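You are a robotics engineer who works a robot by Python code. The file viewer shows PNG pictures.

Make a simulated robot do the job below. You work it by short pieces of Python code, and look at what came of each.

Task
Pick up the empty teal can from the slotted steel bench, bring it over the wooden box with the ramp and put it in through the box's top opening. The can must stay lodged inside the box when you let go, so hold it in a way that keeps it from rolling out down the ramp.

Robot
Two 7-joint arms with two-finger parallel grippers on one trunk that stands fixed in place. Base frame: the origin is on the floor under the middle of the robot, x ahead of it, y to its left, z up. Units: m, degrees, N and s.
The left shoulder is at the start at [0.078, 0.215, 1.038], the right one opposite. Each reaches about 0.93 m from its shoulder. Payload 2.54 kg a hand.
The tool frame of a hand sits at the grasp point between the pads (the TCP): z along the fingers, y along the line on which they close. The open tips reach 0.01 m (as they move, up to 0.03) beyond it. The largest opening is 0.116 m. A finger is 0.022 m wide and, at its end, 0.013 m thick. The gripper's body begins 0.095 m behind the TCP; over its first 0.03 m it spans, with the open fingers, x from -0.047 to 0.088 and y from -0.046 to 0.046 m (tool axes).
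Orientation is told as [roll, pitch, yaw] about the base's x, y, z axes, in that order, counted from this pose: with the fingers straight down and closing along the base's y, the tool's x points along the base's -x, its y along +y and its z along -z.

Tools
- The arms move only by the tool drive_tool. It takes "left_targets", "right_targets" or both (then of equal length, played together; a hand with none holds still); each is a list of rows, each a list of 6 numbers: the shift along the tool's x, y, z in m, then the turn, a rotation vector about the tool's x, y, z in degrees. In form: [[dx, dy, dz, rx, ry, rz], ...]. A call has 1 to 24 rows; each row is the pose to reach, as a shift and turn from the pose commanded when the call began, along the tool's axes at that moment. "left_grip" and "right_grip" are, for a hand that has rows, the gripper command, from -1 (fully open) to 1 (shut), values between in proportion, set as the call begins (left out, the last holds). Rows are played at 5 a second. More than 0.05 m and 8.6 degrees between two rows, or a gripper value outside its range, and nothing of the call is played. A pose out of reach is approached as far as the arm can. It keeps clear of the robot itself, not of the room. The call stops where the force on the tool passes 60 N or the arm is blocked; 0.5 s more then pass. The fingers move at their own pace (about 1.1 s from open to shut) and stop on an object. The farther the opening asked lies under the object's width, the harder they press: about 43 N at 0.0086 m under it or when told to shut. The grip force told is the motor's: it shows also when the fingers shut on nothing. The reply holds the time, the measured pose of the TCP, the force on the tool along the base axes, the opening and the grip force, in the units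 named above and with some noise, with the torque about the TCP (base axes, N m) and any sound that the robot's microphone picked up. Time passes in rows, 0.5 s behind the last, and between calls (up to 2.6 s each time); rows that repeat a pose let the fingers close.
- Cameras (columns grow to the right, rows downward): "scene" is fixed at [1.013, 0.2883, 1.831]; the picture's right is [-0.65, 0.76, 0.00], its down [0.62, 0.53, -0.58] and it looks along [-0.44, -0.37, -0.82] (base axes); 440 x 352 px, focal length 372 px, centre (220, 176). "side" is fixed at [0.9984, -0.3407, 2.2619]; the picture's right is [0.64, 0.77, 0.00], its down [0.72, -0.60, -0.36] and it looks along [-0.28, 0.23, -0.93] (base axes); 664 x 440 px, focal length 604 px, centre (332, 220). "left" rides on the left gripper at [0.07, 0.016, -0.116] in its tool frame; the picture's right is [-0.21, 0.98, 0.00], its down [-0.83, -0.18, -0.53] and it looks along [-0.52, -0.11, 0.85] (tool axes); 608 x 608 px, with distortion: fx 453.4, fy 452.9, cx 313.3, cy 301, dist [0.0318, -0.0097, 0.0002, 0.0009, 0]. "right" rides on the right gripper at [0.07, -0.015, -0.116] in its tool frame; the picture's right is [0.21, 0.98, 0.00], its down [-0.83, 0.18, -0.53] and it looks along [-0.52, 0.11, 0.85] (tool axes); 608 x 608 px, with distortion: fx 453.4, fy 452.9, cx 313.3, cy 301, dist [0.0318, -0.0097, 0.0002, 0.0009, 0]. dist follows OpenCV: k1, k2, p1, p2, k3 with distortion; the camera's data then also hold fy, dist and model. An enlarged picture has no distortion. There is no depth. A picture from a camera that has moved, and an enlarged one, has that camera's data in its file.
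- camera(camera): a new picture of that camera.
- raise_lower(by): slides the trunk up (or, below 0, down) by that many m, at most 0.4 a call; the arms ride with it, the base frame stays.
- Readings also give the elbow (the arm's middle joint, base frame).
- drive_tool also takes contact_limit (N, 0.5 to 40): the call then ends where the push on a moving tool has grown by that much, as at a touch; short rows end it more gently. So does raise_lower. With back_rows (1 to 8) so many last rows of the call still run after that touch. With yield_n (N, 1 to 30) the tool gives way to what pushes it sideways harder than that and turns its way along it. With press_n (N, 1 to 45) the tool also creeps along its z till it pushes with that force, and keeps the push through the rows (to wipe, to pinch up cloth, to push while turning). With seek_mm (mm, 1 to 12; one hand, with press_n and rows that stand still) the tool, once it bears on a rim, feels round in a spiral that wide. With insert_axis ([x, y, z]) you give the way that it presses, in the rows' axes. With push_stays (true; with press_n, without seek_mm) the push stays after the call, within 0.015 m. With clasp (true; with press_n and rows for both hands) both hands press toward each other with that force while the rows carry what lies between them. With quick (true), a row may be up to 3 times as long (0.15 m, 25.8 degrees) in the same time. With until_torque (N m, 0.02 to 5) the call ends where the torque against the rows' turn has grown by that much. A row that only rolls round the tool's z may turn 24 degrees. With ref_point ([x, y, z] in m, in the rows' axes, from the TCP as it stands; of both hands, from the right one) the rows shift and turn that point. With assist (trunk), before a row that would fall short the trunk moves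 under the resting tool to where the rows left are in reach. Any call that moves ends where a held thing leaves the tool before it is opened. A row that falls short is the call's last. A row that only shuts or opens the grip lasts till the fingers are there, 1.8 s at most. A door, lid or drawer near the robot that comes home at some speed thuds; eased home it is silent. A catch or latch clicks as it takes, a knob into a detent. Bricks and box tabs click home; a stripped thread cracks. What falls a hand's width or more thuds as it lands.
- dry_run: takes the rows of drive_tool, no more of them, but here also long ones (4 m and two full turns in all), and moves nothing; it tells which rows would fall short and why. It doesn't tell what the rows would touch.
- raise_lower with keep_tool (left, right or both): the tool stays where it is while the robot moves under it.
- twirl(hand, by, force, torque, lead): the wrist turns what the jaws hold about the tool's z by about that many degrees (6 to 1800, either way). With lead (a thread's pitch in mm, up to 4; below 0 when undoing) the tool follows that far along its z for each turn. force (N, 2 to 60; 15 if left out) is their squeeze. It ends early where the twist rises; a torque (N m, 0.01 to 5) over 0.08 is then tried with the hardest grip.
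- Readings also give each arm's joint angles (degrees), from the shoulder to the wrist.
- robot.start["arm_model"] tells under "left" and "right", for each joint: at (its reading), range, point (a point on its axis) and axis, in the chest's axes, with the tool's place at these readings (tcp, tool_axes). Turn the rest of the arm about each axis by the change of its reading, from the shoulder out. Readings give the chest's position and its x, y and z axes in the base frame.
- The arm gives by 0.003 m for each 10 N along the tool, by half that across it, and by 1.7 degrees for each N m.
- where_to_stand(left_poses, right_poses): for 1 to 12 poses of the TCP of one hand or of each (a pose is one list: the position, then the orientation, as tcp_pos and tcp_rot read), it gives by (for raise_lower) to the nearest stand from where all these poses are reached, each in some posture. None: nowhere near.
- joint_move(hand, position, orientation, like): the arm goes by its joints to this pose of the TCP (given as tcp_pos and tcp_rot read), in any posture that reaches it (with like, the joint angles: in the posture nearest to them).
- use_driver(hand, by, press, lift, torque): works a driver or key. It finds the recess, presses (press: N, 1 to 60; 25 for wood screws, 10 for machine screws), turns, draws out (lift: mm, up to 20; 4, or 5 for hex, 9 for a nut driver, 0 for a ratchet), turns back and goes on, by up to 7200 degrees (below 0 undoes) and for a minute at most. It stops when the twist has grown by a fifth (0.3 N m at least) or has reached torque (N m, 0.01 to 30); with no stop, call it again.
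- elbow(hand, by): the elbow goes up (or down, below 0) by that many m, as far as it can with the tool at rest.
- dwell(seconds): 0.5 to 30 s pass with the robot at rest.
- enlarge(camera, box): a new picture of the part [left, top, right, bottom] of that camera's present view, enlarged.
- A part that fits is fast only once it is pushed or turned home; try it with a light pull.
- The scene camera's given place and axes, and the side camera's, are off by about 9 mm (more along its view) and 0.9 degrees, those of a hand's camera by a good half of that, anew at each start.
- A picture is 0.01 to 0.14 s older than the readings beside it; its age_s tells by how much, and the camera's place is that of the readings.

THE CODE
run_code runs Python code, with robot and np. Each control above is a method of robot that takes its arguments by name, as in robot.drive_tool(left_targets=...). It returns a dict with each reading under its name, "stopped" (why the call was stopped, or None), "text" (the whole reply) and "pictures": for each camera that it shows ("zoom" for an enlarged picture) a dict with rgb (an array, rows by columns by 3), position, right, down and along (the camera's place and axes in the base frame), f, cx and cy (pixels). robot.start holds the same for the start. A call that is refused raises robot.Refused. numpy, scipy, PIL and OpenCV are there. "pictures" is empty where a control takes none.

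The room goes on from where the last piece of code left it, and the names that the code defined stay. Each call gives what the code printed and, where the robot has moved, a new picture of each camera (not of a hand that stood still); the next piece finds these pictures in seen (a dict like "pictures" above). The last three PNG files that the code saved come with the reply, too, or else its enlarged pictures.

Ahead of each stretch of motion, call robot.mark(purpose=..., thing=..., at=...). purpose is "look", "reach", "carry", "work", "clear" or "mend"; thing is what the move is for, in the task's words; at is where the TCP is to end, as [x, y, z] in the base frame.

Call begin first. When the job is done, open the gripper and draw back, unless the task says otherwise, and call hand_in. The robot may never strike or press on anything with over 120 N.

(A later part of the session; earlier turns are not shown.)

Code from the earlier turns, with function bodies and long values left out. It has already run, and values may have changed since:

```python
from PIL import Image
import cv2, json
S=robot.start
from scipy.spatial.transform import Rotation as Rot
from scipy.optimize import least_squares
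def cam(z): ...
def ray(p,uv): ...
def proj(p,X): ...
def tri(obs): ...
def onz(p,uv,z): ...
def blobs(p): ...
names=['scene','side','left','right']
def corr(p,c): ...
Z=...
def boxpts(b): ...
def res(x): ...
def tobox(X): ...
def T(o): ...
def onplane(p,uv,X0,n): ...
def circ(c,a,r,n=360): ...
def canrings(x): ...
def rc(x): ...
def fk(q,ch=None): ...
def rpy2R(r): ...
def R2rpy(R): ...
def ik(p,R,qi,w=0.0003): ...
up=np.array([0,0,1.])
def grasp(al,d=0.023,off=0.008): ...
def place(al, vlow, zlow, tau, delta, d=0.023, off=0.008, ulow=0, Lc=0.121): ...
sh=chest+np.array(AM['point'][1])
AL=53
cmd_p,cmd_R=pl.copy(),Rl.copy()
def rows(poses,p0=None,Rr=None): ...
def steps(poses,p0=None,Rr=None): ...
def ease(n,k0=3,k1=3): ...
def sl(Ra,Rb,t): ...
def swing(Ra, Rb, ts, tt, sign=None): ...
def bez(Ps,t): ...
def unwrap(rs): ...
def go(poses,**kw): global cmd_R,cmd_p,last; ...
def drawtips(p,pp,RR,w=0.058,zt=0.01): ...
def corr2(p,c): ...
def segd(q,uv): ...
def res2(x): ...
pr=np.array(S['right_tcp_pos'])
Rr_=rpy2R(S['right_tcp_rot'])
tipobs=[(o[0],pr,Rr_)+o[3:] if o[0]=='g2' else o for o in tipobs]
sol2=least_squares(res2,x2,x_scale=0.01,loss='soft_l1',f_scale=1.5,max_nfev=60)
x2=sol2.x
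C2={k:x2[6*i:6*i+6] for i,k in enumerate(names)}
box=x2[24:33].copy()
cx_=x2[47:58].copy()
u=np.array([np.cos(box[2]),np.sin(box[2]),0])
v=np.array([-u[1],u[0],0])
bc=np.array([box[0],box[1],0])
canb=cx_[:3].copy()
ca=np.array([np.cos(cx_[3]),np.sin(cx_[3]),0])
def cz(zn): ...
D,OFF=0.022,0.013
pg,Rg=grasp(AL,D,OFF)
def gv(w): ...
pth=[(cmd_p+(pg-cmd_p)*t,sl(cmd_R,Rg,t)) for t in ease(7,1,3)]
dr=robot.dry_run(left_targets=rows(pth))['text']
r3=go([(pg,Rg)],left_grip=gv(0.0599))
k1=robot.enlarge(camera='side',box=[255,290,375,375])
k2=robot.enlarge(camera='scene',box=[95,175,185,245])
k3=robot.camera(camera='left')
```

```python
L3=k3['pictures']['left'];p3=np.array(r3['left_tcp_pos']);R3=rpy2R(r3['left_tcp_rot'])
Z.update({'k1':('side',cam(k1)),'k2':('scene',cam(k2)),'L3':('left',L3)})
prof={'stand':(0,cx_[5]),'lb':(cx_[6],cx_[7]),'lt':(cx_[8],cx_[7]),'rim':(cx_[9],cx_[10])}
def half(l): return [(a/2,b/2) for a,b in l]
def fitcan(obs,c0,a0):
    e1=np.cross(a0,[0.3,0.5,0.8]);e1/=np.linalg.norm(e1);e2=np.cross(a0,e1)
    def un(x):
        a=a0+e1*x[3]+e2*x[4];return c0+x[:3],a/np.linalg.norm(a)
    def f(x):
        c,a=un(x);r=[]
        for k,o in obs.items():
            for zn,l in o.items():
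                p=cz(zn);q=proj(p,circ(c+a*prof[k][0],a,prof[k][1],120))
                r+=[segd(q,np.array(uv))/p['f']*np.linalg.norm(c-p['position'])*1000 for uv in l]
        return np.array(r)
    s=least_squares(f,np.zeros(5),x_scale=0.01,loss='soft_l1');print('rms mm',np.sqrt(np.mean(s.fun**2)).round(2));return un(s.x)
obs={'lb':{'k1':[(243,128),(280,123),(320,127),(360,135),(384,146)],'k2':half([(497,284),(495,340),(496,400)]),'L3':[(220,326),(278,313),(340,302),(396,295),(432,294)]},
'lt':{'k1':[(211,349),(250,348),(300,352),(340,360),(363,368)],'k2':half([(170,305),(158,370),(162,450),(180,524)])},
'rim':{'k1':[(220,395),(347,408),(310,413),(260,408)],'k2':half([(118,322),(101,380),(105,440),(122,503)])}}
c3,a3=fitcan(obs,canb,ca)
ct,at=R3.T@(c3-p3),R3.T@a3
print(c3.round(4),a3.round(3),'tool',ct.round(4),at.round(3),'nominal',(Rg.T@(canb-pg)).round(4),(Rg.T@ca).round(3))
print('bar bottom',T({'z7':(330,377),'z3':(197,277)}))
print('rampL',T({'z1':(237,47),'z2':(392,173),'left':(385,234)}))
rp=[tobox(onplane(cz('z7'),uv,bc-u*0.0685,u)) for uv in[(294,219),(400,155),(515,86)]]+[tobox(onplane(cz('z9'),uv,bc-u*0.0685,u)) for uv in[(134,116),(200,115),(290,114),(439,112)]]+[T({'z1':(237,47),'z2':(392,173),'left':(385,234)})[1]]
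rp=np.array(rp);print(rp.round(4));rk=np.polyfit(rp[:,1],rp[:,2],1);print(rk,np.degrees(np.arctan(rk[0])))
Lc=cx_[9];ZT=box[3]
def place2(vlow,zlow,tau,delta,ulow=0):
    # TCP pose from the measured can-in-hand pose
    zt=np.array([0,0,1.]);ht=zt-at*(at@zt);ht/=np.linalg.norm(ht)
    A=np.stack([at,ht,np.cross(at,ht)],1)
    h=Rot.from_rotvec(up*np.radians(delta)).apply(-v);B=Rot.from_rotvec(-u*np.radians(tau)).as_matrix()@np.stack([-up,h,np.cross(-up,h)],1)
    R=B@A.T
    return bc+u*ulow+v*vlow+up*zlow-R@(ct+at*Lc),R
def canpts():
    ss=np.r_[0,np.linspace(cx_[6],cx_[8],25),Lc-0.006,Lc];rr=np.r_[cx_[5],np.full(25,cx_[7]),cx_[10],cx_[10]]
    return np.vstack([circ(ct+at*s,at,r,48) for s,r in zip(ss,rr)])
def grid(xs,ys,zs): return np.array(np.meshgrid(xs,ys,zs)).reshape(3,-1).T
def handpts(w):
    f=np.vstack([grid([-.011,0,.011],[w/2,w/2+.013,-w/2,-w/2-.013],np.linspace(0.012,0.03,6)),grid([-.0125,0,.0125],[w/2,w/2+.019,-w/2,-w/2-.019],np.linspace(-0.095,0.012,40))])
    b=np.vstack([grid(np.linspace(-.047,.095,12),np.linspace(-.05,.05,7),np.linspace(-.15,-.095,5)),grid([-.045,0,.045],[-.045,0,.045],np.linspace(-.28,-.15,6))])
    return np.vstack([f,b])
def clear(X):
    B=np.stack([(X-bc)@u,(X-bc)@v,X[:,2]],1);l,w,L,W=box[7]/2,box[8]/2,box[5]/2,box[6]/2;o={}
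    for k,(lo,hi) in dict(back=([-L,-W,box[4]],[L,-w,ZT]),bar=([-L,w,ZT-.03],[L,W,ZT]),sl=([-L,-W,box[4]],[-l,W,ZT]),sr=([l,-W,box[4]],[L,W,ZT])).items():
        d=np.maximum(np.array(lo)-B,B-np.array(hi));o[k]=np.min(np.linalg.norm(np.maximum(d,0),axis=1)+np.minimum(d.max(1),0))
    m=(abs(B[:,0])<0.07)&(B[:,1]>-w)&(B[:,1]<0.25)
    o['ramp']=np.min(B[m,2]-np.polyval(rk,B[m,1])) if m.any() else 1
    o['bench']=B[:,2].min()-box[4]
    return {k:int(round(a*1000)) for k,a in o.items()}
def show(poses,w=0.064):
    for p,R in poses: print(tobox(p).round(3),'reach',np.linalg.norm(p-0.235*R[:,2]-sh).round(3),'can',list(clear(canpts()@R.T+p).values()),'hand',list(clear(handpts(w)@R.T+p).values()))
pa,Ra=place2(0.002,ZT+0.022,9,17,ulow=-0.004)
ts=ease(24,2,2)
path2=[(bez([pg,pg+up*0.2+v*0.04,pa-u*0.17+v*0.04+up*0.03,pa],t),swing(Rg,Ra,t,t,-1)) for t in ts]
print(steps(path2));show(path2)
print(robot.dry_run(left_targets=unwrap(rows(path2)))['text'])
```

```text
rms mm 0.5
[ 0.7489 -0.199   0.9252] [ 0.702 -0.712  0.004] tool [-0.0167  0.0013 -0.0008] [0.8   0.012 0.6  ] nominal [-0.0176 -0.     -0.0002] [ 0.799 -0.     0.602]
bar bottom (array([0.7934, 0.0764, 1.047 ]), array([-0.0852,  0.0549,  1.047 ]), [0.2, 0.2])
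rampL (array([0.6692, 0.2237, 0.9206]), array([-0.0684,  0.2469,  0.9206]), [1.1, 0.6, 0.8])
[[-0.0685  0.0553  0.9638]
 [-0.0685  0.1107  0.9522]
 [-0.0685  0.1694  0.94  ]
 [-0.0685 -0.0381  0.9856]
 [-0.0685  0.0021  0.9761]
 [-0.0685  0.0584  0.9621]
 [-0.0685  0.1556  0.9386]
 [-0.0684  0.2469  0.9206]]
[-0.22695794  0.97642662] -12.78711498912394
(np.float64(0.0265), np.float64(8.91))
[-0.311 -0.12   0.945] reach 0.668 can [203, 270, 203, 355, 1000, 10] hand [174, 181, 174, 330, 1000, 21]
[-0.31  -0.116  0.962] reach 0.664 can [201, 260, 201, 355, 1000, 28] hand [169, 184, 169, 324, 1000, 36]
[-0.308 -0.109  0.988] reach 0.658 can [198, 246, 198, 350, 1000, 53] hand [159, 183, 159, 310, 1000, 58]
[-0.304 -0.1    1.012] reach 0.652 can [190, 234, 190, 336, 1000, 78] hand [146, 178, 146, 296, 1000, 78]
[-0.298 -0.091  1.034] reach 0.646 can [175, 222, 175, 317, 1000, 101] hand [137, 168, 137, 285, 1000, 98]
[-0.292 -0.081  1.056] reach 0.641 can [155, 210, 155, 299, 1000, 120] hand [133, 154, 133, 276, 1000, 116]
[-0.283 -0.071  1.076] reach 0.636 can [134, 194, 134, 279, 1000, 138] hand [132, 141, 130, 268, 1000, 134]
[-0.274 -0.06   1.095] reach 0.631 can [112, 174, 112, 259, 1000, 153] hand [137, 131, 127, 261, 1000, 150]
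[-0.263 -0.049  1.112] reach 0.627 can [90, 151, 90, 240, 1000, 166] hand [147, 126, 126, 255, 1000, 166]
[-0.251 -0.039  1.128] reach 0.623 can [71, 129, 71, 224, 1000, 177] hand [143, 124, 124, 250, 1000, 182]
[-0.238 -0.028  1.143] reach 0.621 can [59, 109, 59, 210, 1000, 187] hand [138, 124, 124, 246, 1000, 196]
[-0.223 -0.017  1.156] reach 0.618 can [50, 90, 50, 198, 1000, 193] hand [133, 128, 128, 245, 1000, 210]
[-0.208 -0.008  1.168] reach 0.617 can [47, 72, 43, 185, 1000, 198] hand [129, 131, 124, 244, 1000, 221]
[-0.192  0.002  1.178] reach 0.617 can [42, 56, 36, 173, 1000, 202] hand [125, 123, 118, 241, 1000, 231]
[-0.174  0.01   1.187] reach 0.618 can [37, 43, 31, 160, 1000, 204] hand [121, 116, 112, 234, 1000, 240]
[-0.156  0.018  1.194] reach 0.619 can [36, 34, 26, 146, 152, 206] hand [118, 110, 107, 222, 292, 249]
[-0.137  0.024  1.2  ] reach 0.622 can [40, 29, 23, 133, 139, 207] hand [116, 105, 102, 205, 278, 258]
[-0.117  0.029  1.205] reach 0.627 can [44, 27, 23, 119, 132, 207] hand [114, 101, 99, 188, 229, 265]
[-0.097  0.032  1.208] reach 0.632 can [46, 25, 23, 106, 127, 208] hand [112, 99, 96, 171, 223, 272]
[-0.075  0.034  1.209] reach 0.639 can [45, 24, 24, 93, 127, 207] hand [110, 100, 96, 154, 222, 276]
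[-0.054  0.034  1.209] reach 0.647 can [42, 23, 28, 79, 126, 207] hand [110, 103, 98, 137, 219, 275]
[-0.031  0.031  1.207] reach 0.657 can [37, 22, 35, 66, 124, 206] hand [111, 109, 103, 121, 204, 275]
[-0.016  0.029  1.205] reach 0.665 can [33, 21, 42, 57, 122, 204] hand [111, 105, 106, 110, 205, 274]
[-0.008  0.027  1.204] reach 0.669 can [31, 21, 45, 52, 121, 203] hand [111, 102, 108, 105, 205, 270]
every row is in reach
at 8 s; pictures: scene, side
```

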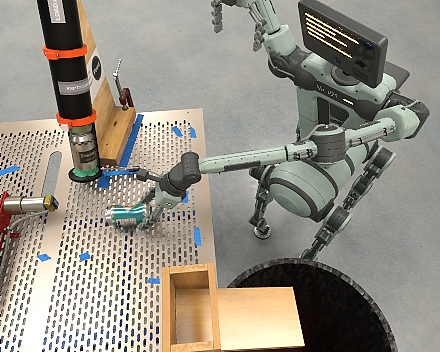

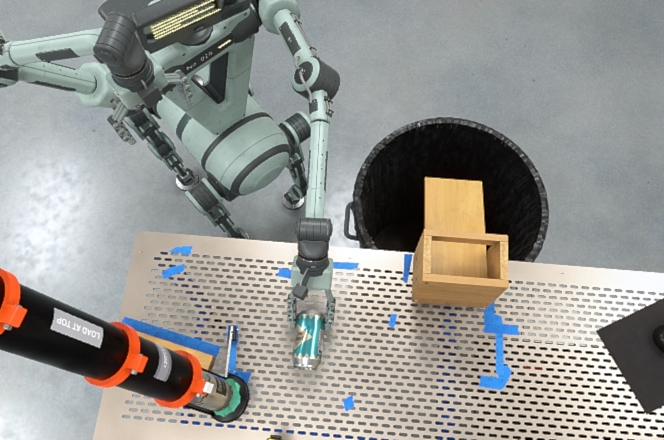

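```python
pa,Ra=place2(0.002,ZT+0.020,9,17,ulow=-0.004)
path2=[(bez([pg,pg+up*0.22+v*0.04,pa-u*0.17+v*0.04+up*0.065,pa],t),swing(Rg,Ra,s,s,-1)) for t,s in zip(ease(24,1,3),ease(24,1,1))]
print(steps(path2));show(path2[::2]+path2[-1:])
dr=robot.dry_run(left_targets=unwrap(rows(path2)))['text'];print(dr)
if dr.startswith('every') and steps(path2)[1]<8.59:
    robot.mark(purpose='carry',thing='empty teal can',at=pa.round(4).tolist())
    r4=go(path2)
```

```text
(np.float64(0.0295), np.float64(8.52))
[-0.311 -0.119  0.95 ] reach 0.667 can [203, 267, 203, 355, 1000, 16] hand [173, 182, 173, 329, 1000, 26]
[-0.306 -0.105  1.006] reach 0.657 can [195, 239, 195, 345, 1000, 72] hand [155, 183, 155, 305, 1000, 75]
[-0.295 -0.086  1.056] reach 0.648 can [167, 216, 167, 310, 1000, 122] hand [143, 168, 143, 285, 1000, 119]
[-0.279 -0.066  1.1  ] reach 0.64 can [125, 186, 125, 271, 1000, 161] hand [146, 149, 142, 271, 1000, 158]
[-0.257 -0.044  1.138] reach 0.634 can [87, 146, 87, 236, 1000, 191] hand [144, 142, 142, 261, 1000, 192]
[-0.231 -0.023  1.169] reach 0.63 can [65, 109, 65, 209, 1000, 212] hand [137, 142, 135, 253, 1000, 222]
[-0.2   -0.003  1.193] reach 0.629 can [55, 79, 54, 186, 1000, 224] hand [134, 131, 126, 251, 1000, 246]
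[-0.165  0.014  1.21 ] reach 0.631 can [52, 57, 46, 161, 182, 228] hand [130, 120, 118, 244, 1000, 263]
[-0.127  0.026  1.219] reach 0.636 can [57, 46, 41, 133, 151, 226] hand [126, 111, 109, 211, 290, 275]
[-0.086  0.033  1.22 ] reach 0.644 can [56, 37, 37, 102, 140, 220] hand [119, 104, 102, 175, 236, 283]
[-0.042  0.033  1.213] reach 0.658 can [46, 27, 41, 69, 129, 211] hand [112, 105, 100, 137, 206, 279]
[-0.014  0.028  1.204] reach 0.666 can [32, 20, 44, 53, 121, 203] hand [109, 105, 104, 109, 203, 274]
[-0.008  0.027  1.202] reach 0.668 can [29, 20, 44, 51, 119, 201] hand [109, 100, 106, 103, 203, 268]
every row is in reach
time: 13.7
left_tcp_pos: [0.8679, 0.1125, 1.202]
left_tcp_rot: [-6.9, -61.8, -21.5]
left_contact_force: [-0.1, 0.3, 0.2]
left_ft_torque: [-0.03, 0.0, -0.01]
left_width: 0.0637
left_gripper_force: 13.1
left_joint angles: [125.4, 14.3, -128.3, 37.0, -29.9, 42.5, 163.3]
left_elbow: [0.3629, 0.2883, 1.2258]
left joints allow a turn about the tool's z of: [340.0, -10.0]
trunk travel left (down, up): [-0.274, 0.015]
chest position: [0.0486, -0.0005, 1.0376]
chest axes: [[1.0, 0.0, 0.0], [0.0, 1.0, 0.0], [0.0, 0.0, 1.0]]
cmd [0.8673 0.1114 1.2018] [ -7.1 -61.5 -21.4] None
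at 14 s; pictures: scene, left, side
```

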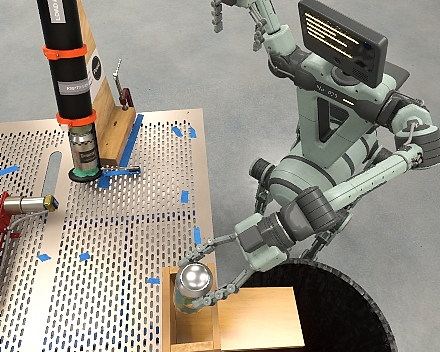

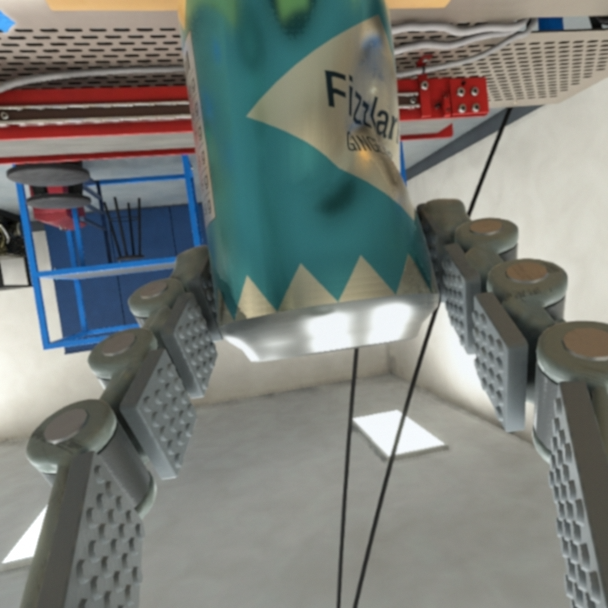

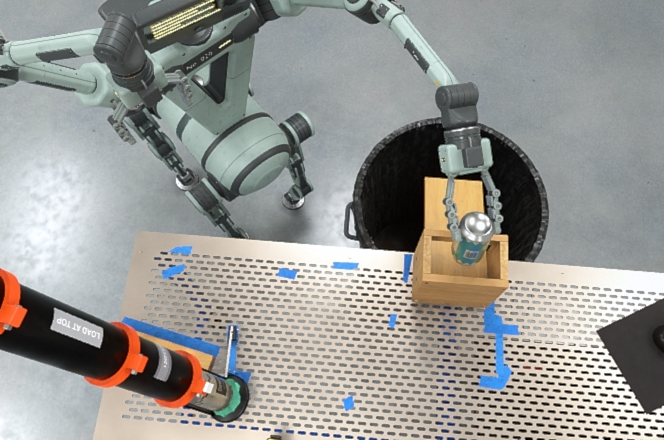

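```python
L4=seen['left'];p4=np.array(r4['left_tcp_pos']);R4=rpy2R(r4['left_tcp_rot'])
m1=robot.enlarge(camera='side',box=[400,200,535,290]);m2=robot.enlarge(camera='scene',box=[135,252,260,352])
Z.update({'m1':('side',cam(m1)),'m2':('scene',cam(m2)),'L4':('left',L4)})
def overlay(zn,c,a,sc=2):
    p=cz(zn);im=np.array(Image.fromarray(p['rgb']).resize((p['rgb'].shape[1]*sc,p['rgb'].shape[0]*sc),Image.LANCZOS))
    for k,(s,r) in prof.items():
        for q in proj(p,circ(c+a*s,a,r,50)): 
            if np.abs(q).max()<5000: cv2.circle(im,tuple(int(t) for t in np.round(q*sc)),1,(255,0,0),-1)
    bp=boxpts(box)
    for ks in(['FL','FR','BR','BL'],['iFL','iFR','iBR','iBL']):
        for a_,b_ in zip(ks,ks[1:]+ks[:1]):
            for q in proj(p,np.linspace(bp[a_],bp[b_],25)):
                if np.abs(q).max()<5000: cv2.circle(im,tuple(int(t) for t in np.round(q*sc)),1,(0,0,255),-1)
    Image.fromarray(im).save(zn+'.png')
for zn in('m1','m2','L4'): overlay(zn,p4+R4@ct,R4@at)
```

```text
at 14 s; pictures: m1.png, m2.png, L4.png
```

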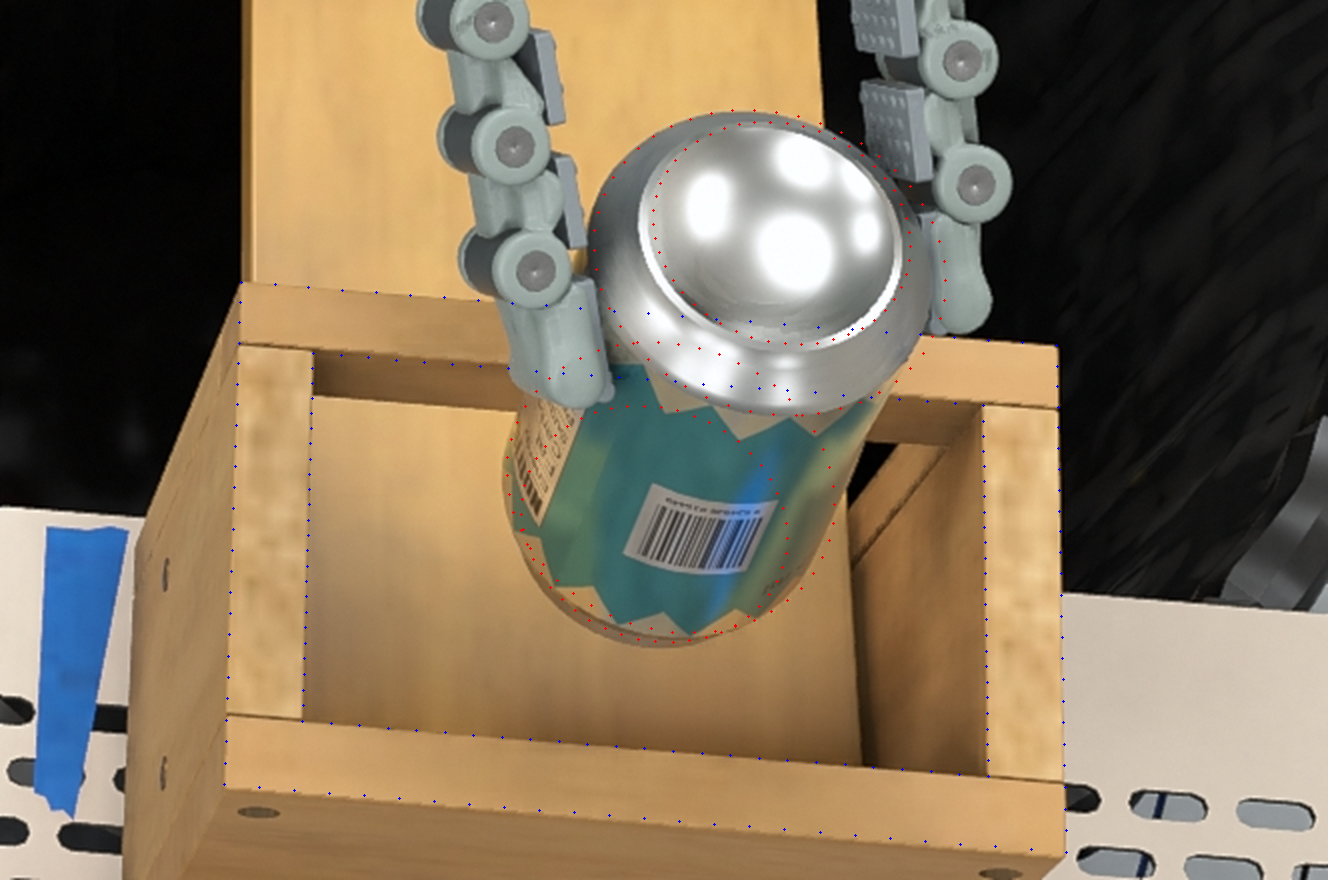

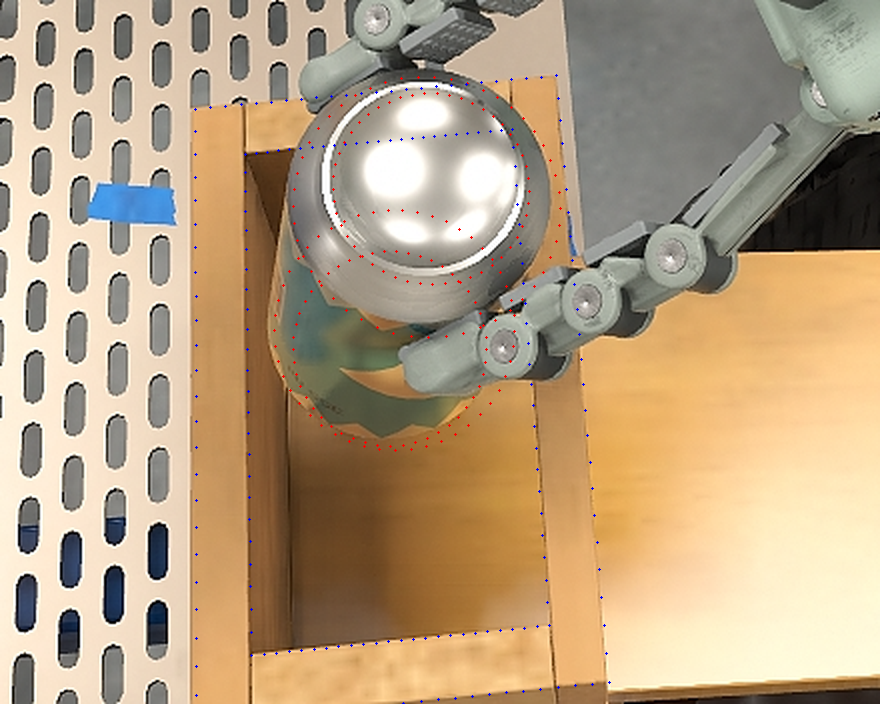

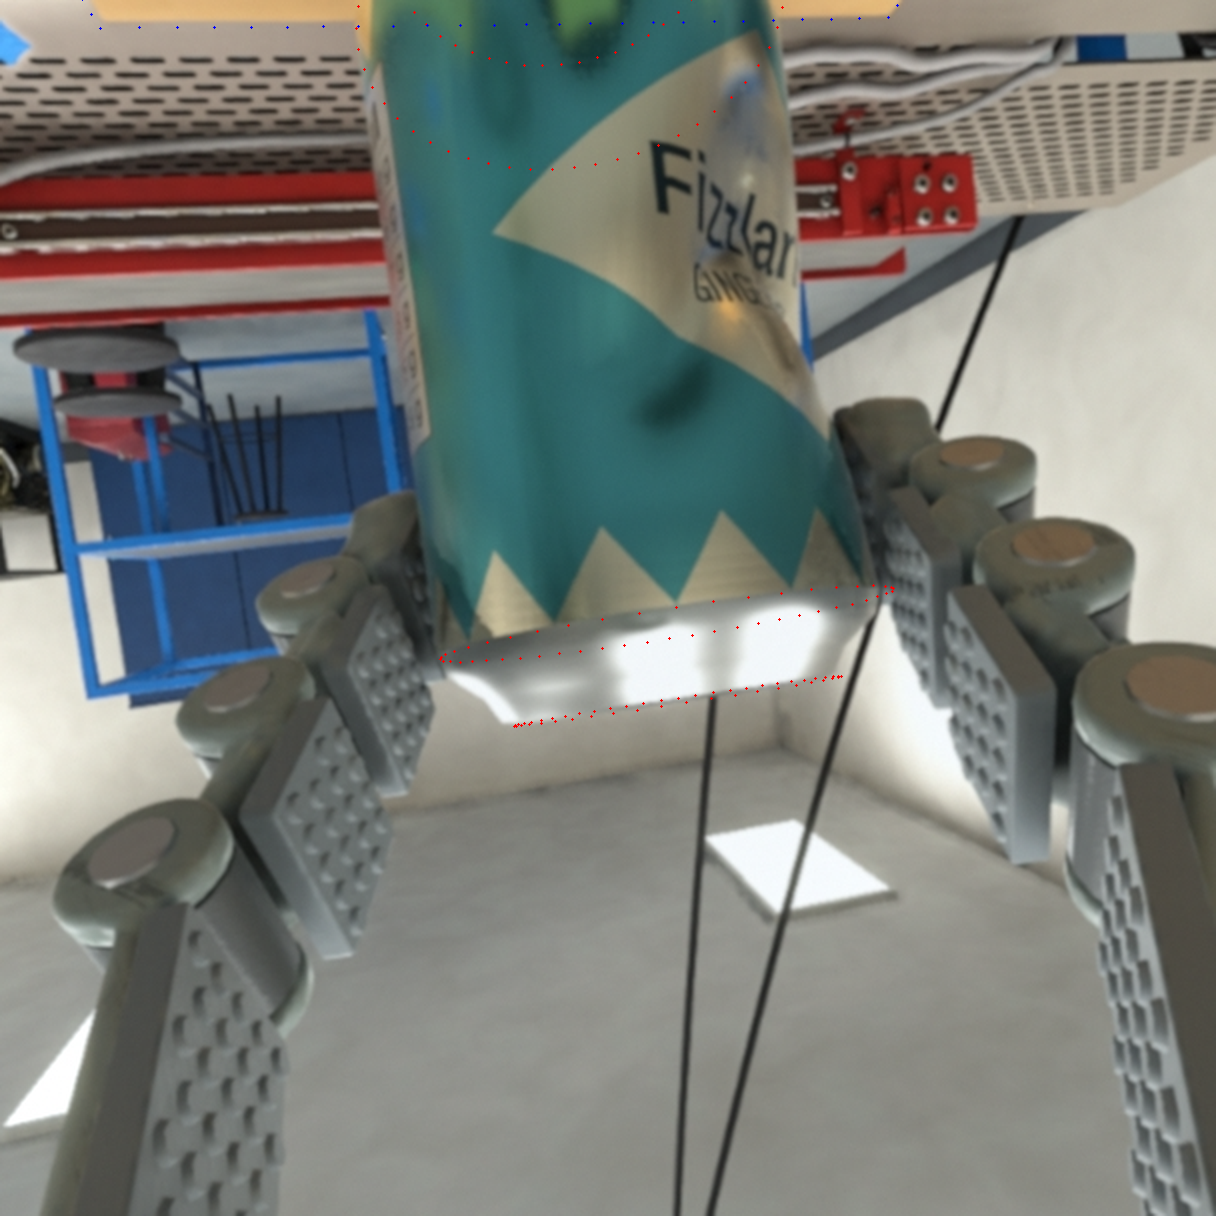

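```python
def lerp(a,b,t): return a+(b-a)*t
zc=0.9816
path3=[place2(lerp(0.002,-0.0012,t),lerp(ZT+0.020,zc+0.008,t),lerp(9,3.5,t),lerp(17,8,t),lerp(-0.004,-0.001,t)) for t in ease(14,1,2)]
pf,Rf=place2(-0.0015,zc,3.5,8,-0.001)
show(path3+[(pf,Rf)])
dr=robot.dry_run(left_targets=rows(path3+[(pf,Rf)]))['text'];print(dr)
ok=all(min(clear(canpts()@R.T+p).values())>=2 and min(clear(handpts(0.064)@R.T+p).values())>=5 for p,R in path3)
if dr.startswith('every') and ok:
    robot.mark(purpose='carry',thing='empty teal can',at=pf.round(4).tolist())
    r5=go(path3,contact_limit=4)
```

```text
[-0.008  0.027  1.198] reach 0.668 can [25, 16, 42, 50, 115, 196] hand [105, 96, 102, 99, 198, 264]
[-0.008  0.026  1.189] reach 0.667 can [19, 12, 40, 47, 106, 188] hand [96, 89, 94, 91, 189, 257]
[-0.007  0.025  1.181] reach 0.667 can [15, 11, 37, 43, 97, 180] hand [88, 81, 85, 83, 181, 250]
[-0.007  0.024  1.172] reach 0.667 can [15, 5, 35, 41, 88, 171] hand [80, 73, 77, 75, 172, 242]
[-0.007  0.023  1.164] reach 0.667 can [11, 4, 34, 40, 79, 163] hand [72, 66, 69, 67, 163, 235]
[-0.006  0.022  1.155] reach 0.667 can [10, 3, 35, 40, 71, 154] hand [64, 59, 60, 60, 154, 228]
[-0.006  0.021  1.147] reach 0.667 can [10, 3, 35, 40, 62, 146] hand [56, 53, 53, 52, 145, 220]
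[-0.006  0.02   1.139] reach 0.668 can [9, 3, 35, 40, 53, 138] hand [49, 45, 45, 45, 137, 213]
[-0.005  0.019  1.13 ] reach 0.668 can [9, 2, 35, 39, 44, 129] hand [42, 38, 38, 39, 128, 205]
[-0.005  0.017  1.122] reach 0.669 can [8, 2, 36, 39, 35, 121] hand [37, 31, 32, 33, 119, 198]
[-0.005  0.016  1.113] reach 0.67 can [8, 3, 36, 39, 26, 112] hand [32, 25, 26, 30, 110, 191]
[-0.004  0.015  1.105] reach 0.671 can [8, 3, 36, 39, 17, 104] hand [27, 19, 20, 26, 101, 183]
[-0.004  0.015  1.099] reach 0.671 can [7, 3, 36, 38, 11, 98] hand [23, 15, 17, 24, 95, 178]
[-0.004  0.014  1.096] reach 0.672 can [7, 3, 36, 38, 8, 96] hand [22, 13, 17, 24, 93, 176]
[-0.004  0.014  1.088] reach 0.67 can [7, 3, 36, 38, 0, 88] hand [18, 6, 15, 23, 84, 168]
every row is in reach
time: 18.4
left_tcp_pos: [0.8793, 0.1062, 1.0946]
left_tcp_rot: [-1.9, -57.0, -34.7]
left_contact_force: [0.3, 0.1, -0.4]
left_ft_torque: [0.03, 0.04, -0.04]
left_width: 0.0637
left_gripper_force: 12.6
left_joint angles: [115.3, 15.4, -122.7, 35.0, -28.8, 45.0, 148.5]
left_elbow: [0.3912, 0.2924, 1.1746]
left joints allow a turn about the tool's z of: [330.0, -30.0]
trunk travel left (down, up): [-0.274, 0.015]
chest position: [0.0487, -0.0004, 1.0376]
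chest axes: [[1.0, 0.0, -0.0001], [0.0, 1.0, -0.0001], [0.0001, 0.0001, 1.0]]
cmd [0.8795 0.1055 1.0962] [ -2.2 -56.6 -34.6] None
at 18 s; pictures: scene, left, side
```

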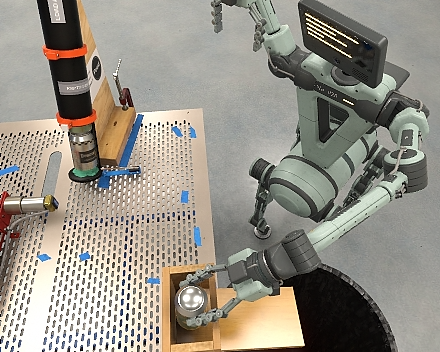

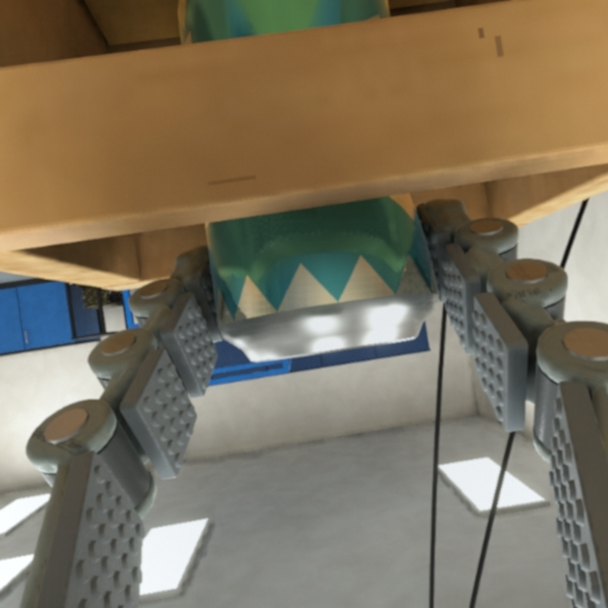

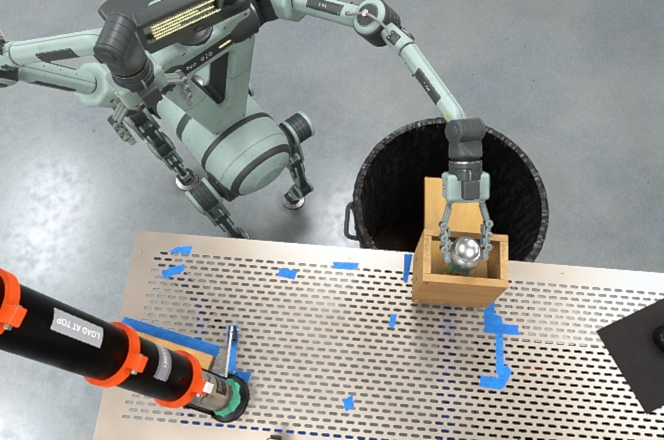

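```python
p5=np.array(r5['left_tcp_pos']);R5=rpy2R(r5['left_tcp_rot'])
m1=robot.enlarge(camera='side',box=[400,200,535,290]);m2=robot.enlarge(camera='scene',box=[135,252,260,352]);m3=robot.enlarge(camera='right',box=[420,470,558,608])
Z.update({'m1':('side',cam(m1)),'m2':('scene',cam(m2)),'m3':('right',cam(m3))})
for zn in('m1','m2','m3'): overlay(zn,p5+R5@ct,R5@at)
show([(p5,R5)])
```

```text
[-0.004  0.015  1.095] reach 0.669 can [7, 2, 37, 38, 7, 94] hand [21, 11, 17, 23, 91, 173]
at 18 s; pictures: m1.png, m2.png, m3.png
```

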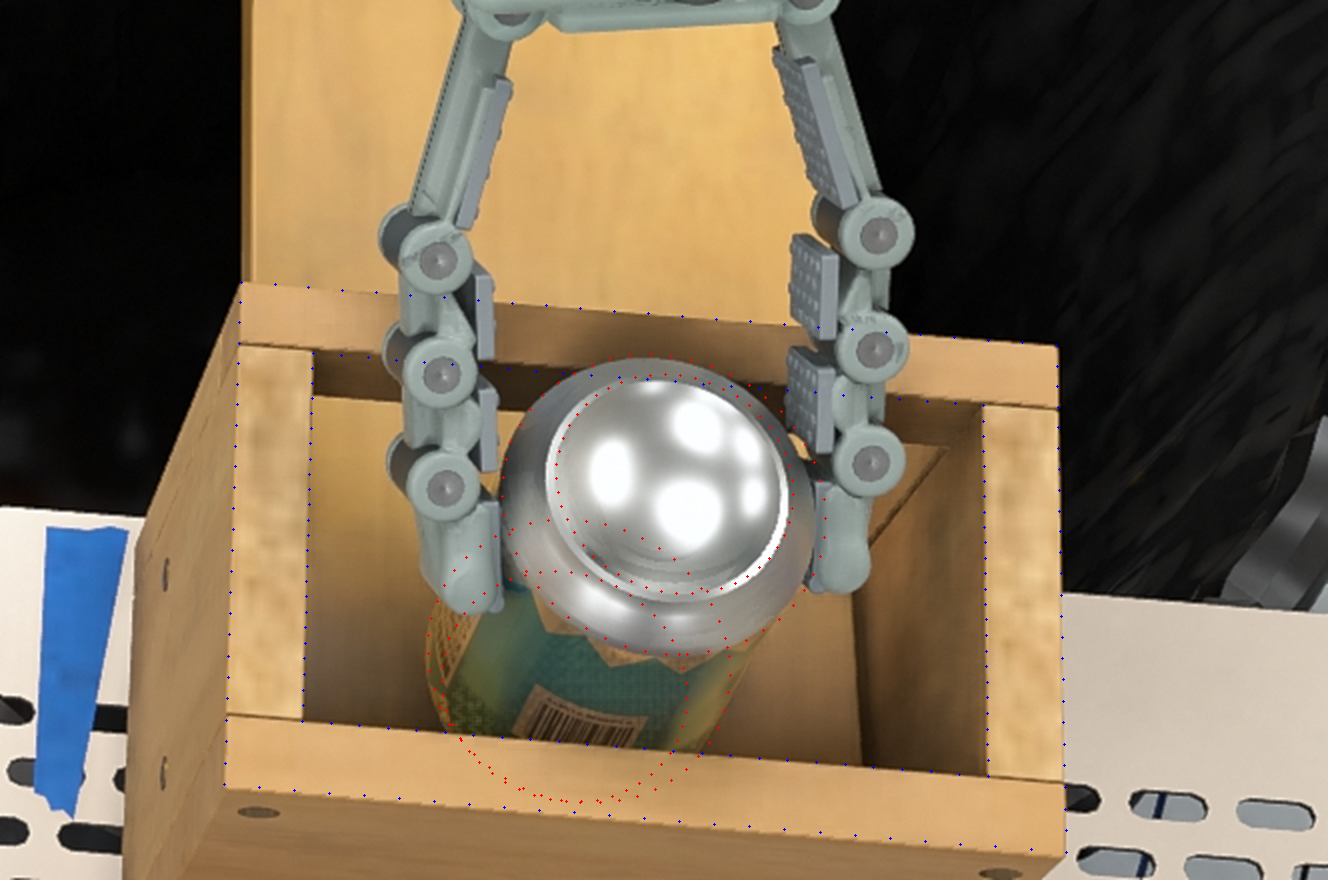

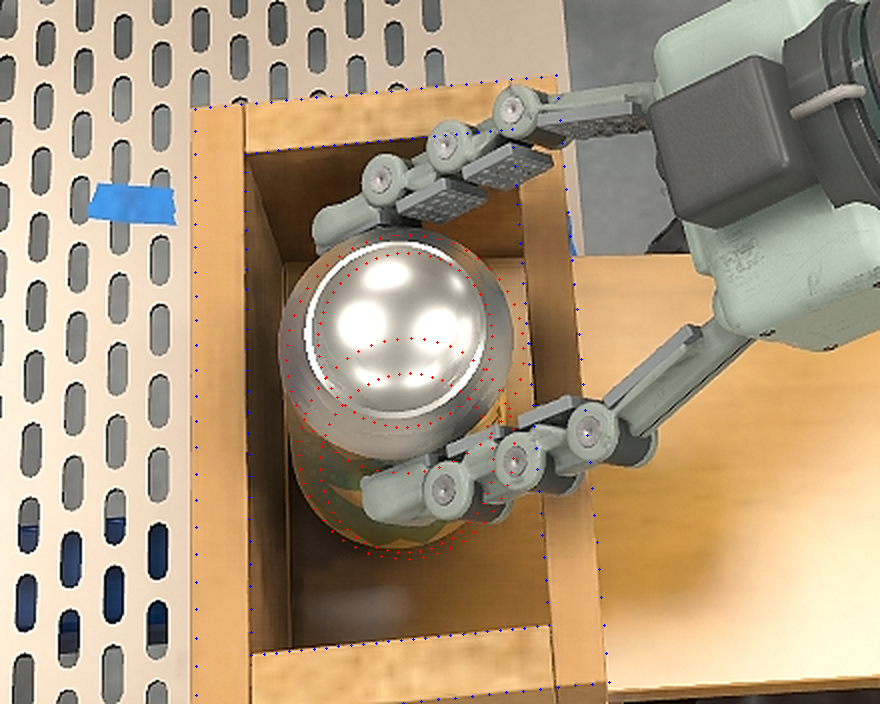

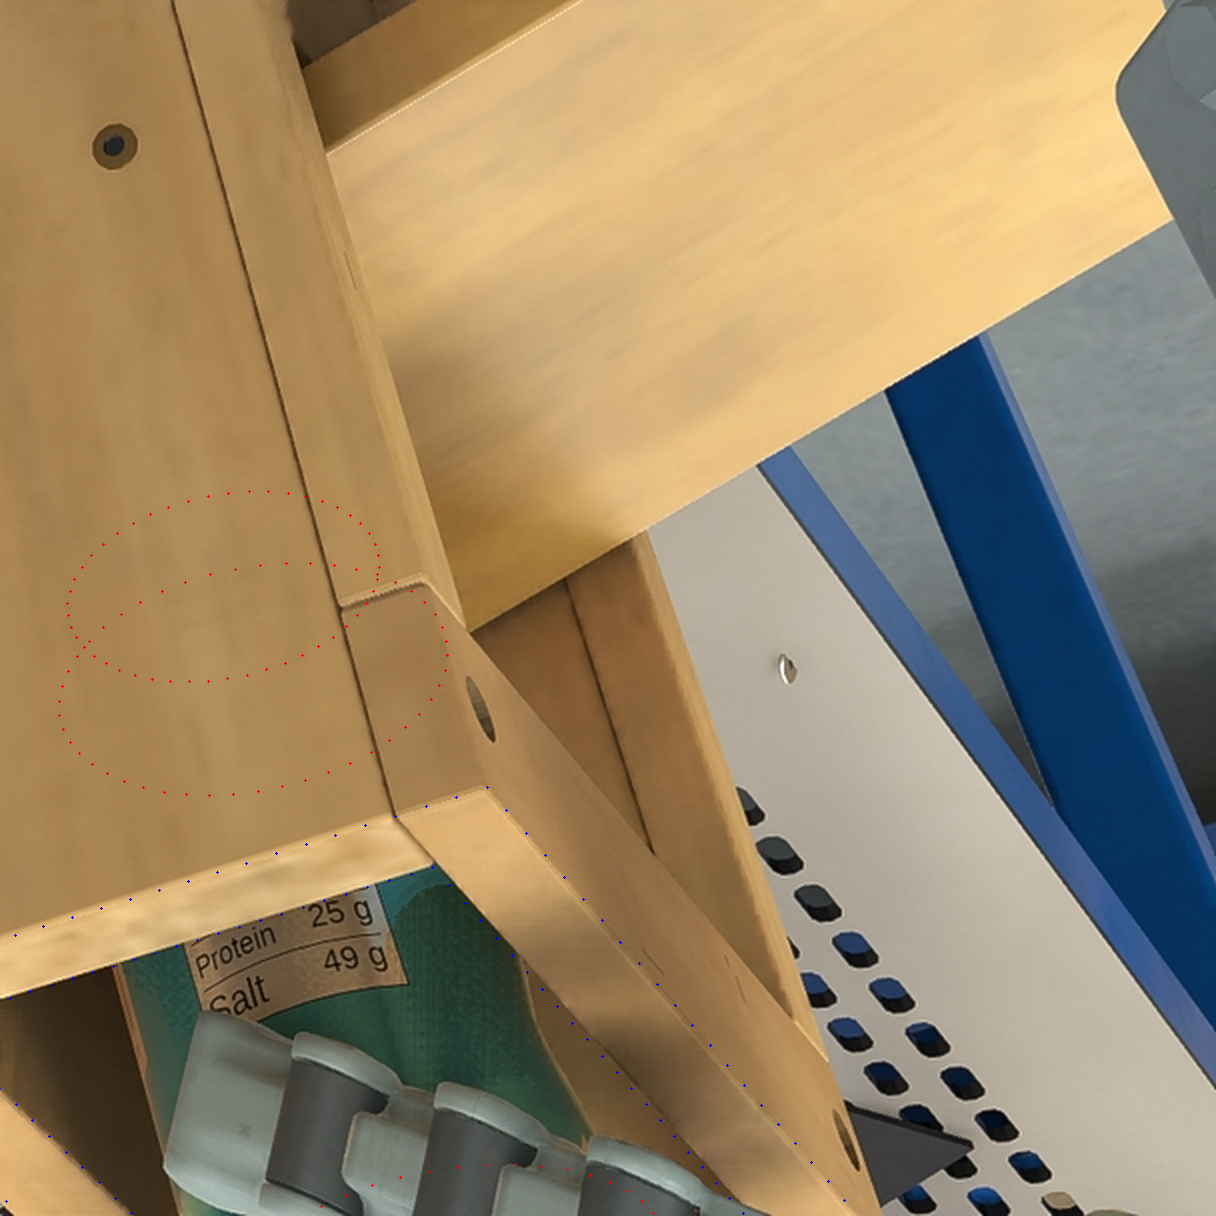

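```python
pA,RA=cmd_p.copy(),cmd_R.copy()
r6=go([(pA-up*d-v*d*0.1,RA) for d in(0.002,0.004,0.0052,0.0062,0.0072,0.0082,0.0092,0.0102)],contact_limit=2)
show([(np.array(r6['left_tcp_pos']),rpy2R(r6['left_tcp_rot']))])
```

```text
time: 20.4
left_tcp_pos: [0.8798, 0.1047, 1.085]
left_tcp_rot: [-1.9, -57.0, -34.7]
left_contact_force: [-0.7, -0.9, 0.2]
left_ft_torque: [-0.08, -0.01, 0.03]
left_width: 0.0637
left_gripper_force: 12.7
left_joint angles: [114.8, 15.8, -122.8, 36.1, -29.0, 43.7, 148.6]
left_elbow: [0.3924, 0.293, 1.1702]
left joints allow a turn about the tool's z of: [330.0, -30.0]
trunk travel left (down, up): [-0.274, 0.015]
chest position: [0.0485, -0.0005, 1.0376]
chest axes: [[1.0, 0.0, 0.0001], [0.0, 1.0, 0.0], [-0.0001, 0.0, 1.0]]
cmd [0.8802 0.1048 1.086 ] [ -2.2 -56.6 -34.6] None
[-0.004  0.014  1.085] reach 0.667 can [6, 3, 36, 38, -3, 84] hand [17, 4, 14, 23, 81, 164]
at 20 s; pictures: scene, left, side
```

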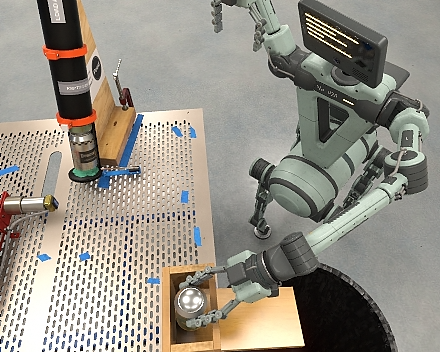

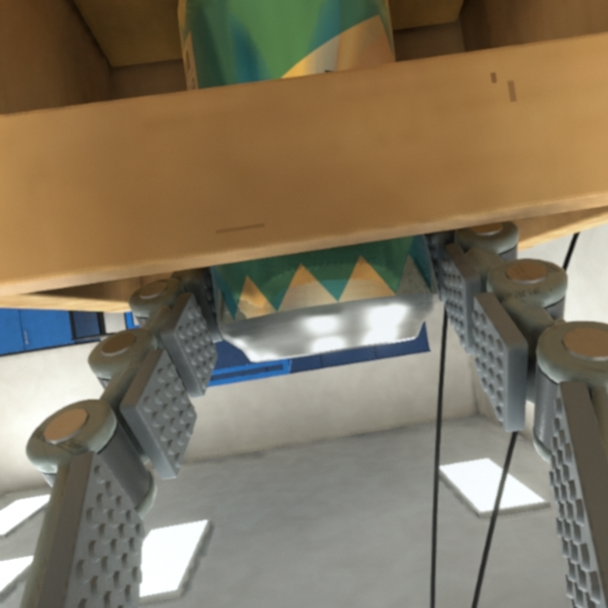

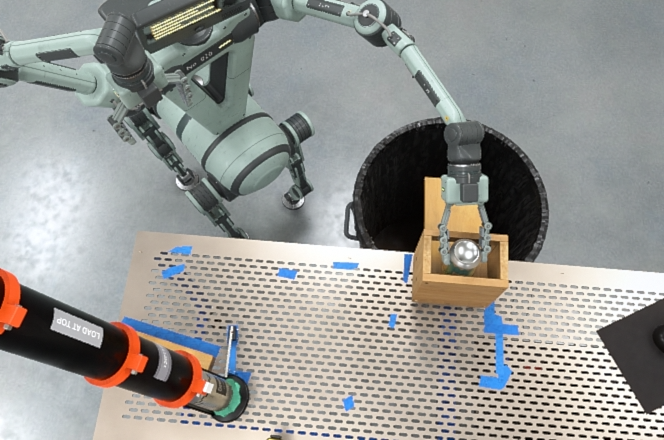

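```python
L6=seen['left'];L5=r5['pictures'].get('left') if r5['pictures'] else None
def shift(A,B,b):
    a=cv2.cvtColor(A['rgb'],cv2.COLOR_RGB2LAB)[...,1].astype(np.float32);c=cv2.cvtColor(B['rgb'],cv2.COLOR_RGB2LAB)[...,1].astype(np.float32)
    l,t,r,bt=b;k=8;m=8
    ta=cv2.resize(a[t:bt,l:r],None,fx=k,fy=k,interpolation=cv2.INTER_CUBIC);sc=cv2.resize(c[t-m:bt+m,l-m:r+m],None,fx=k,fy=k,interpolation=cv2.INTER_CUBIC)
    _,mx,_,loc=cv2.minMaxLoc(cv2.matchTemplate(sc,ta,cv2.TM_CCOEFF_NORMED));return (np.array(loc)/k-m),round(mx,2)
print('zigzag L4->L6',shift(L4,L6,(235,268,400,300)))
if L5: print('L4->L5',shift(L4,L5,(235,268,400,300)),'L5->L6',shift(L5,L6,(235,268,400,300)))
print('diamond',shift(L4,L6,(300,12,385,60)))
Image.fromarray(np.hstack([L4['rgb'][0:380,160:460],L6['rgb'][0:380,160:460]])).resize((1500,950),Image.LANCZOS).save('cmp.png')
p6=np.array(r6['left_tcp_pos']);R6=rpy2R(r6['left_tcp_rot'])
Z['L6']=('left',L6)
for uv in[(113,66),(180,59),(400,29),(459,22)]: print('ramp/back wall',tobox(onplane(cz('L6'),uv,bc-v*box[8]/2,v)).round(4))
for uv in[(2,115),(300,79),(606,35)]: print('bar lower',tobox(onplane(cz('L6'),uv,bc+v*box[6]/2,v)).round(4))
m2=robot.enlarge(camera='scene',box=[135,252,260,352]);Z['m2']=('scene',cam(m2));overlay('m2',p6+R6@ct,R6@at)
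m4=robot.enlarge(camera='left',box=[60,0,500,440]);Image.fromarray((255*(cam(m4)['rgb']/255.)**0.6).astype(np.uint8)).save('m4.png')
```

```text
zigzag L4->L6 (array([-0.125, -0.625]), 0.94)
diamond (array([ 0.125, -0.5  ]), 0.97)
ramp/back wall [-0.0678 -0.0404  0.9817]
ramp/back wall [-0.0416 -0.0404  0.9823]
ramp/back wall [ 0.0472 -0.0404  0.9823]
ramp/back wall [ 0.0712 -0.0404  0.983 ]
bar lower [-0.058   0.0552  1.0463]
bar lower [-0.0035  0.0552  1.0469]
bar lower [0.0548 0.0552 1.047 ]
at 20 s; pictures: cmp.png, m2.png, m4.png
```

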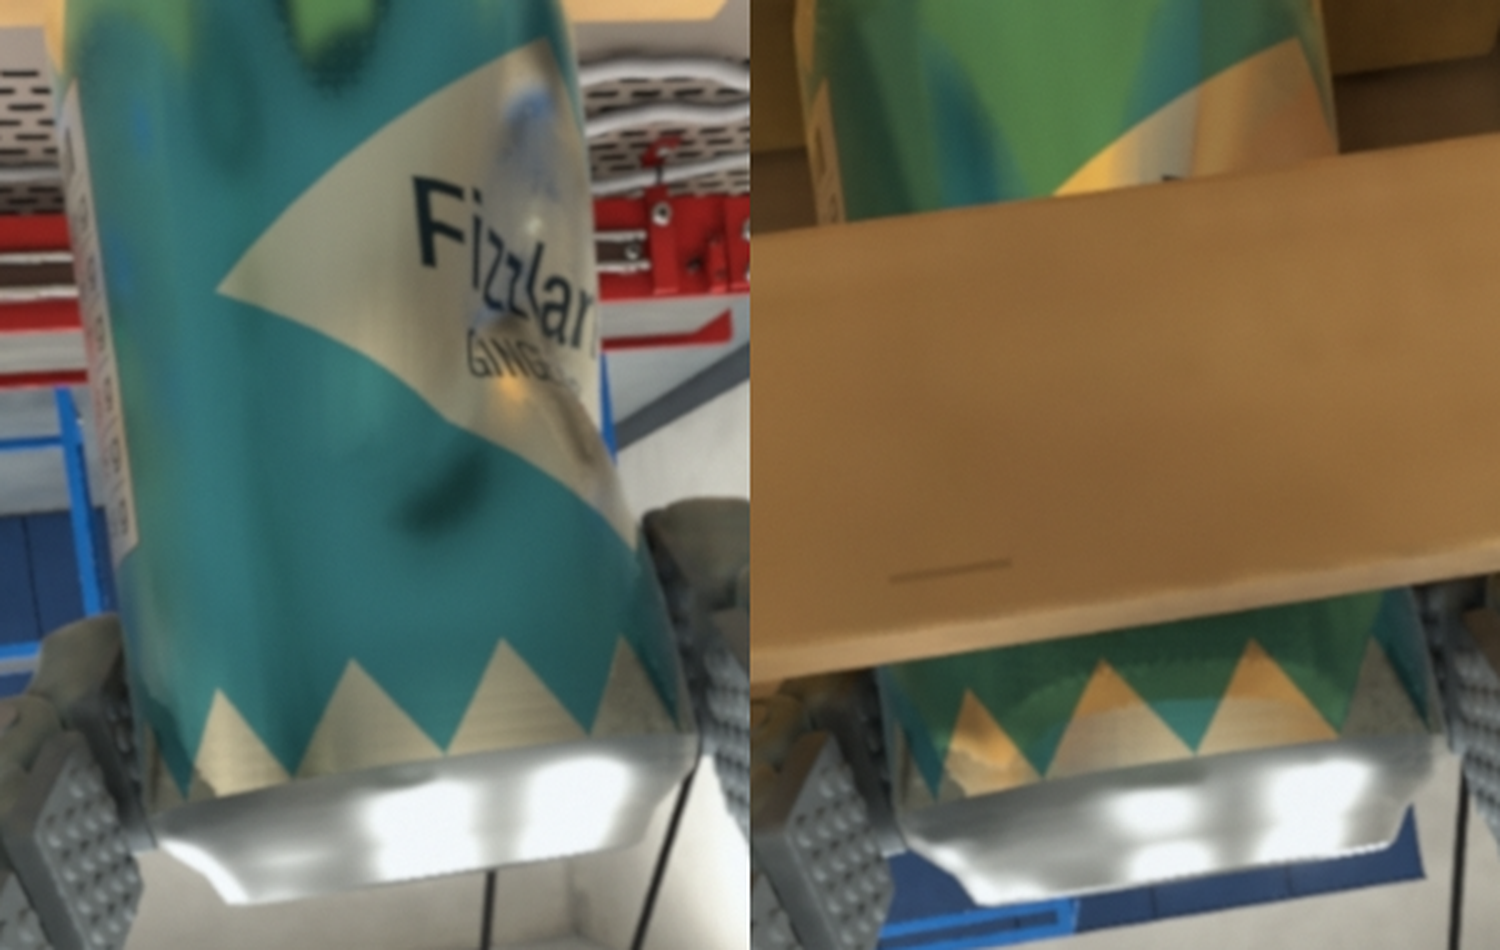

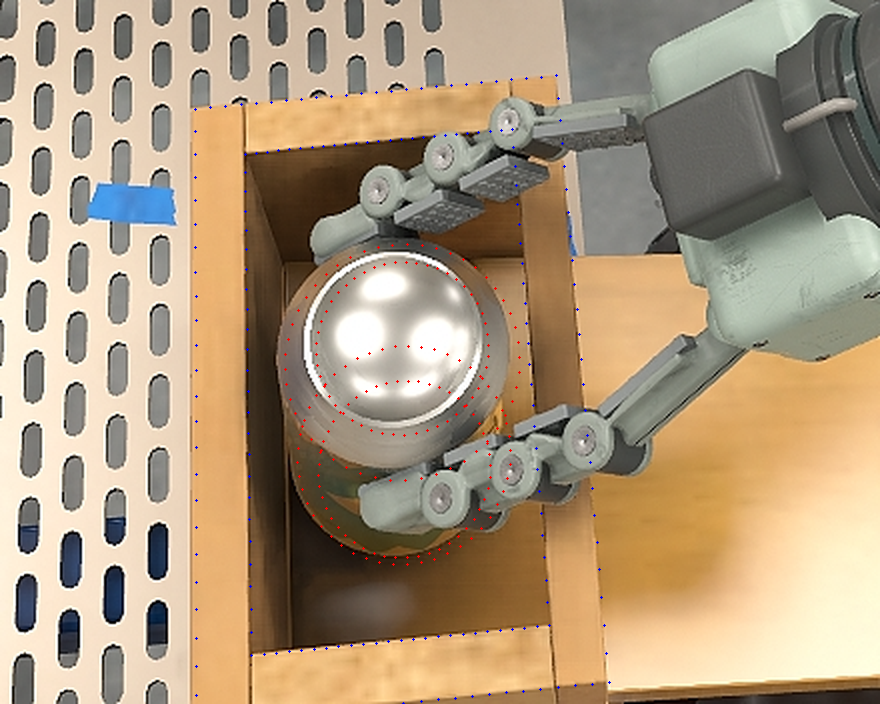

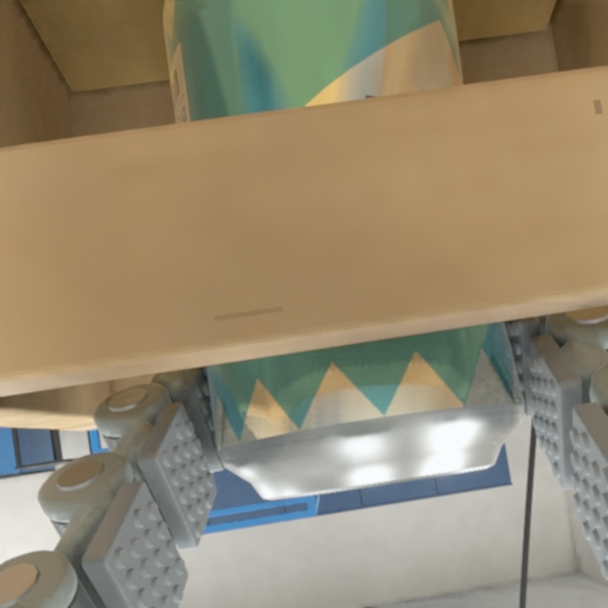

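```python
pend=cmd_p-cmd_R[:,2]*0.17+up*0.05
show([(cmd_p,cmd_R)],0.082)
robot.mark(purpose='clear',thing='empty teal can',at=pend.round(4).tolist())
r7=go([(cmd_p,cmd_R)]*2,left_grip=gv(0.082))
m2=robot.enlarge(camera='scene',box=[135,252,260,352]);Z['m2']=('scene',cam(m2));overlay('m2',p6+R6@ct,R6@at)
Image.fromarray(robot.camera(camera='left')['pictures']['left']['rgb']).save('l7.png')
```

```text
[-0.004  0.013  1.086] reach 0.669 can [6, 4, 36, 38, -2, 85] hand [15, 4, 6, 14, 82, 166]
time: 21.6
left_tcp_pos: [0.8795, 0.1041, 1.0859]
left_tcp_rot: [-1.7, -56.5, -35.0]
left_contact_force: [0.4, -0.4, 0.5]
left_mean force: [-0.08, 0.09, 0.26]
left_ft_torque: [0.0, 0.02, -0.02]
left_width: 0.0819
left_gripper_force: 0.0
left_joint angles: [114.8, 15.5, -123.0, 35.7, -29.1, 44.3, 148.7]
left_elbow: [0.3913, 0.2936, 1.1726]
left joints allow a turn about the tool's z of: [330.0, -30.0]
trunk travel left (down, up): [-0.274, 0.015]
chest position: [0.0486, -0.0005, 1.0376]
chest axes: [[1.0, 0.0, 0.0], [0.0, 1.0, 0.0], [0.0, 0.0, 1.0]]
cmd [0.8802 0.1048 1.086 ] [ -2.2 -56.6 -34.6] None
at 22 s; pictures: scene, left, side, m2.png, l7.png
```

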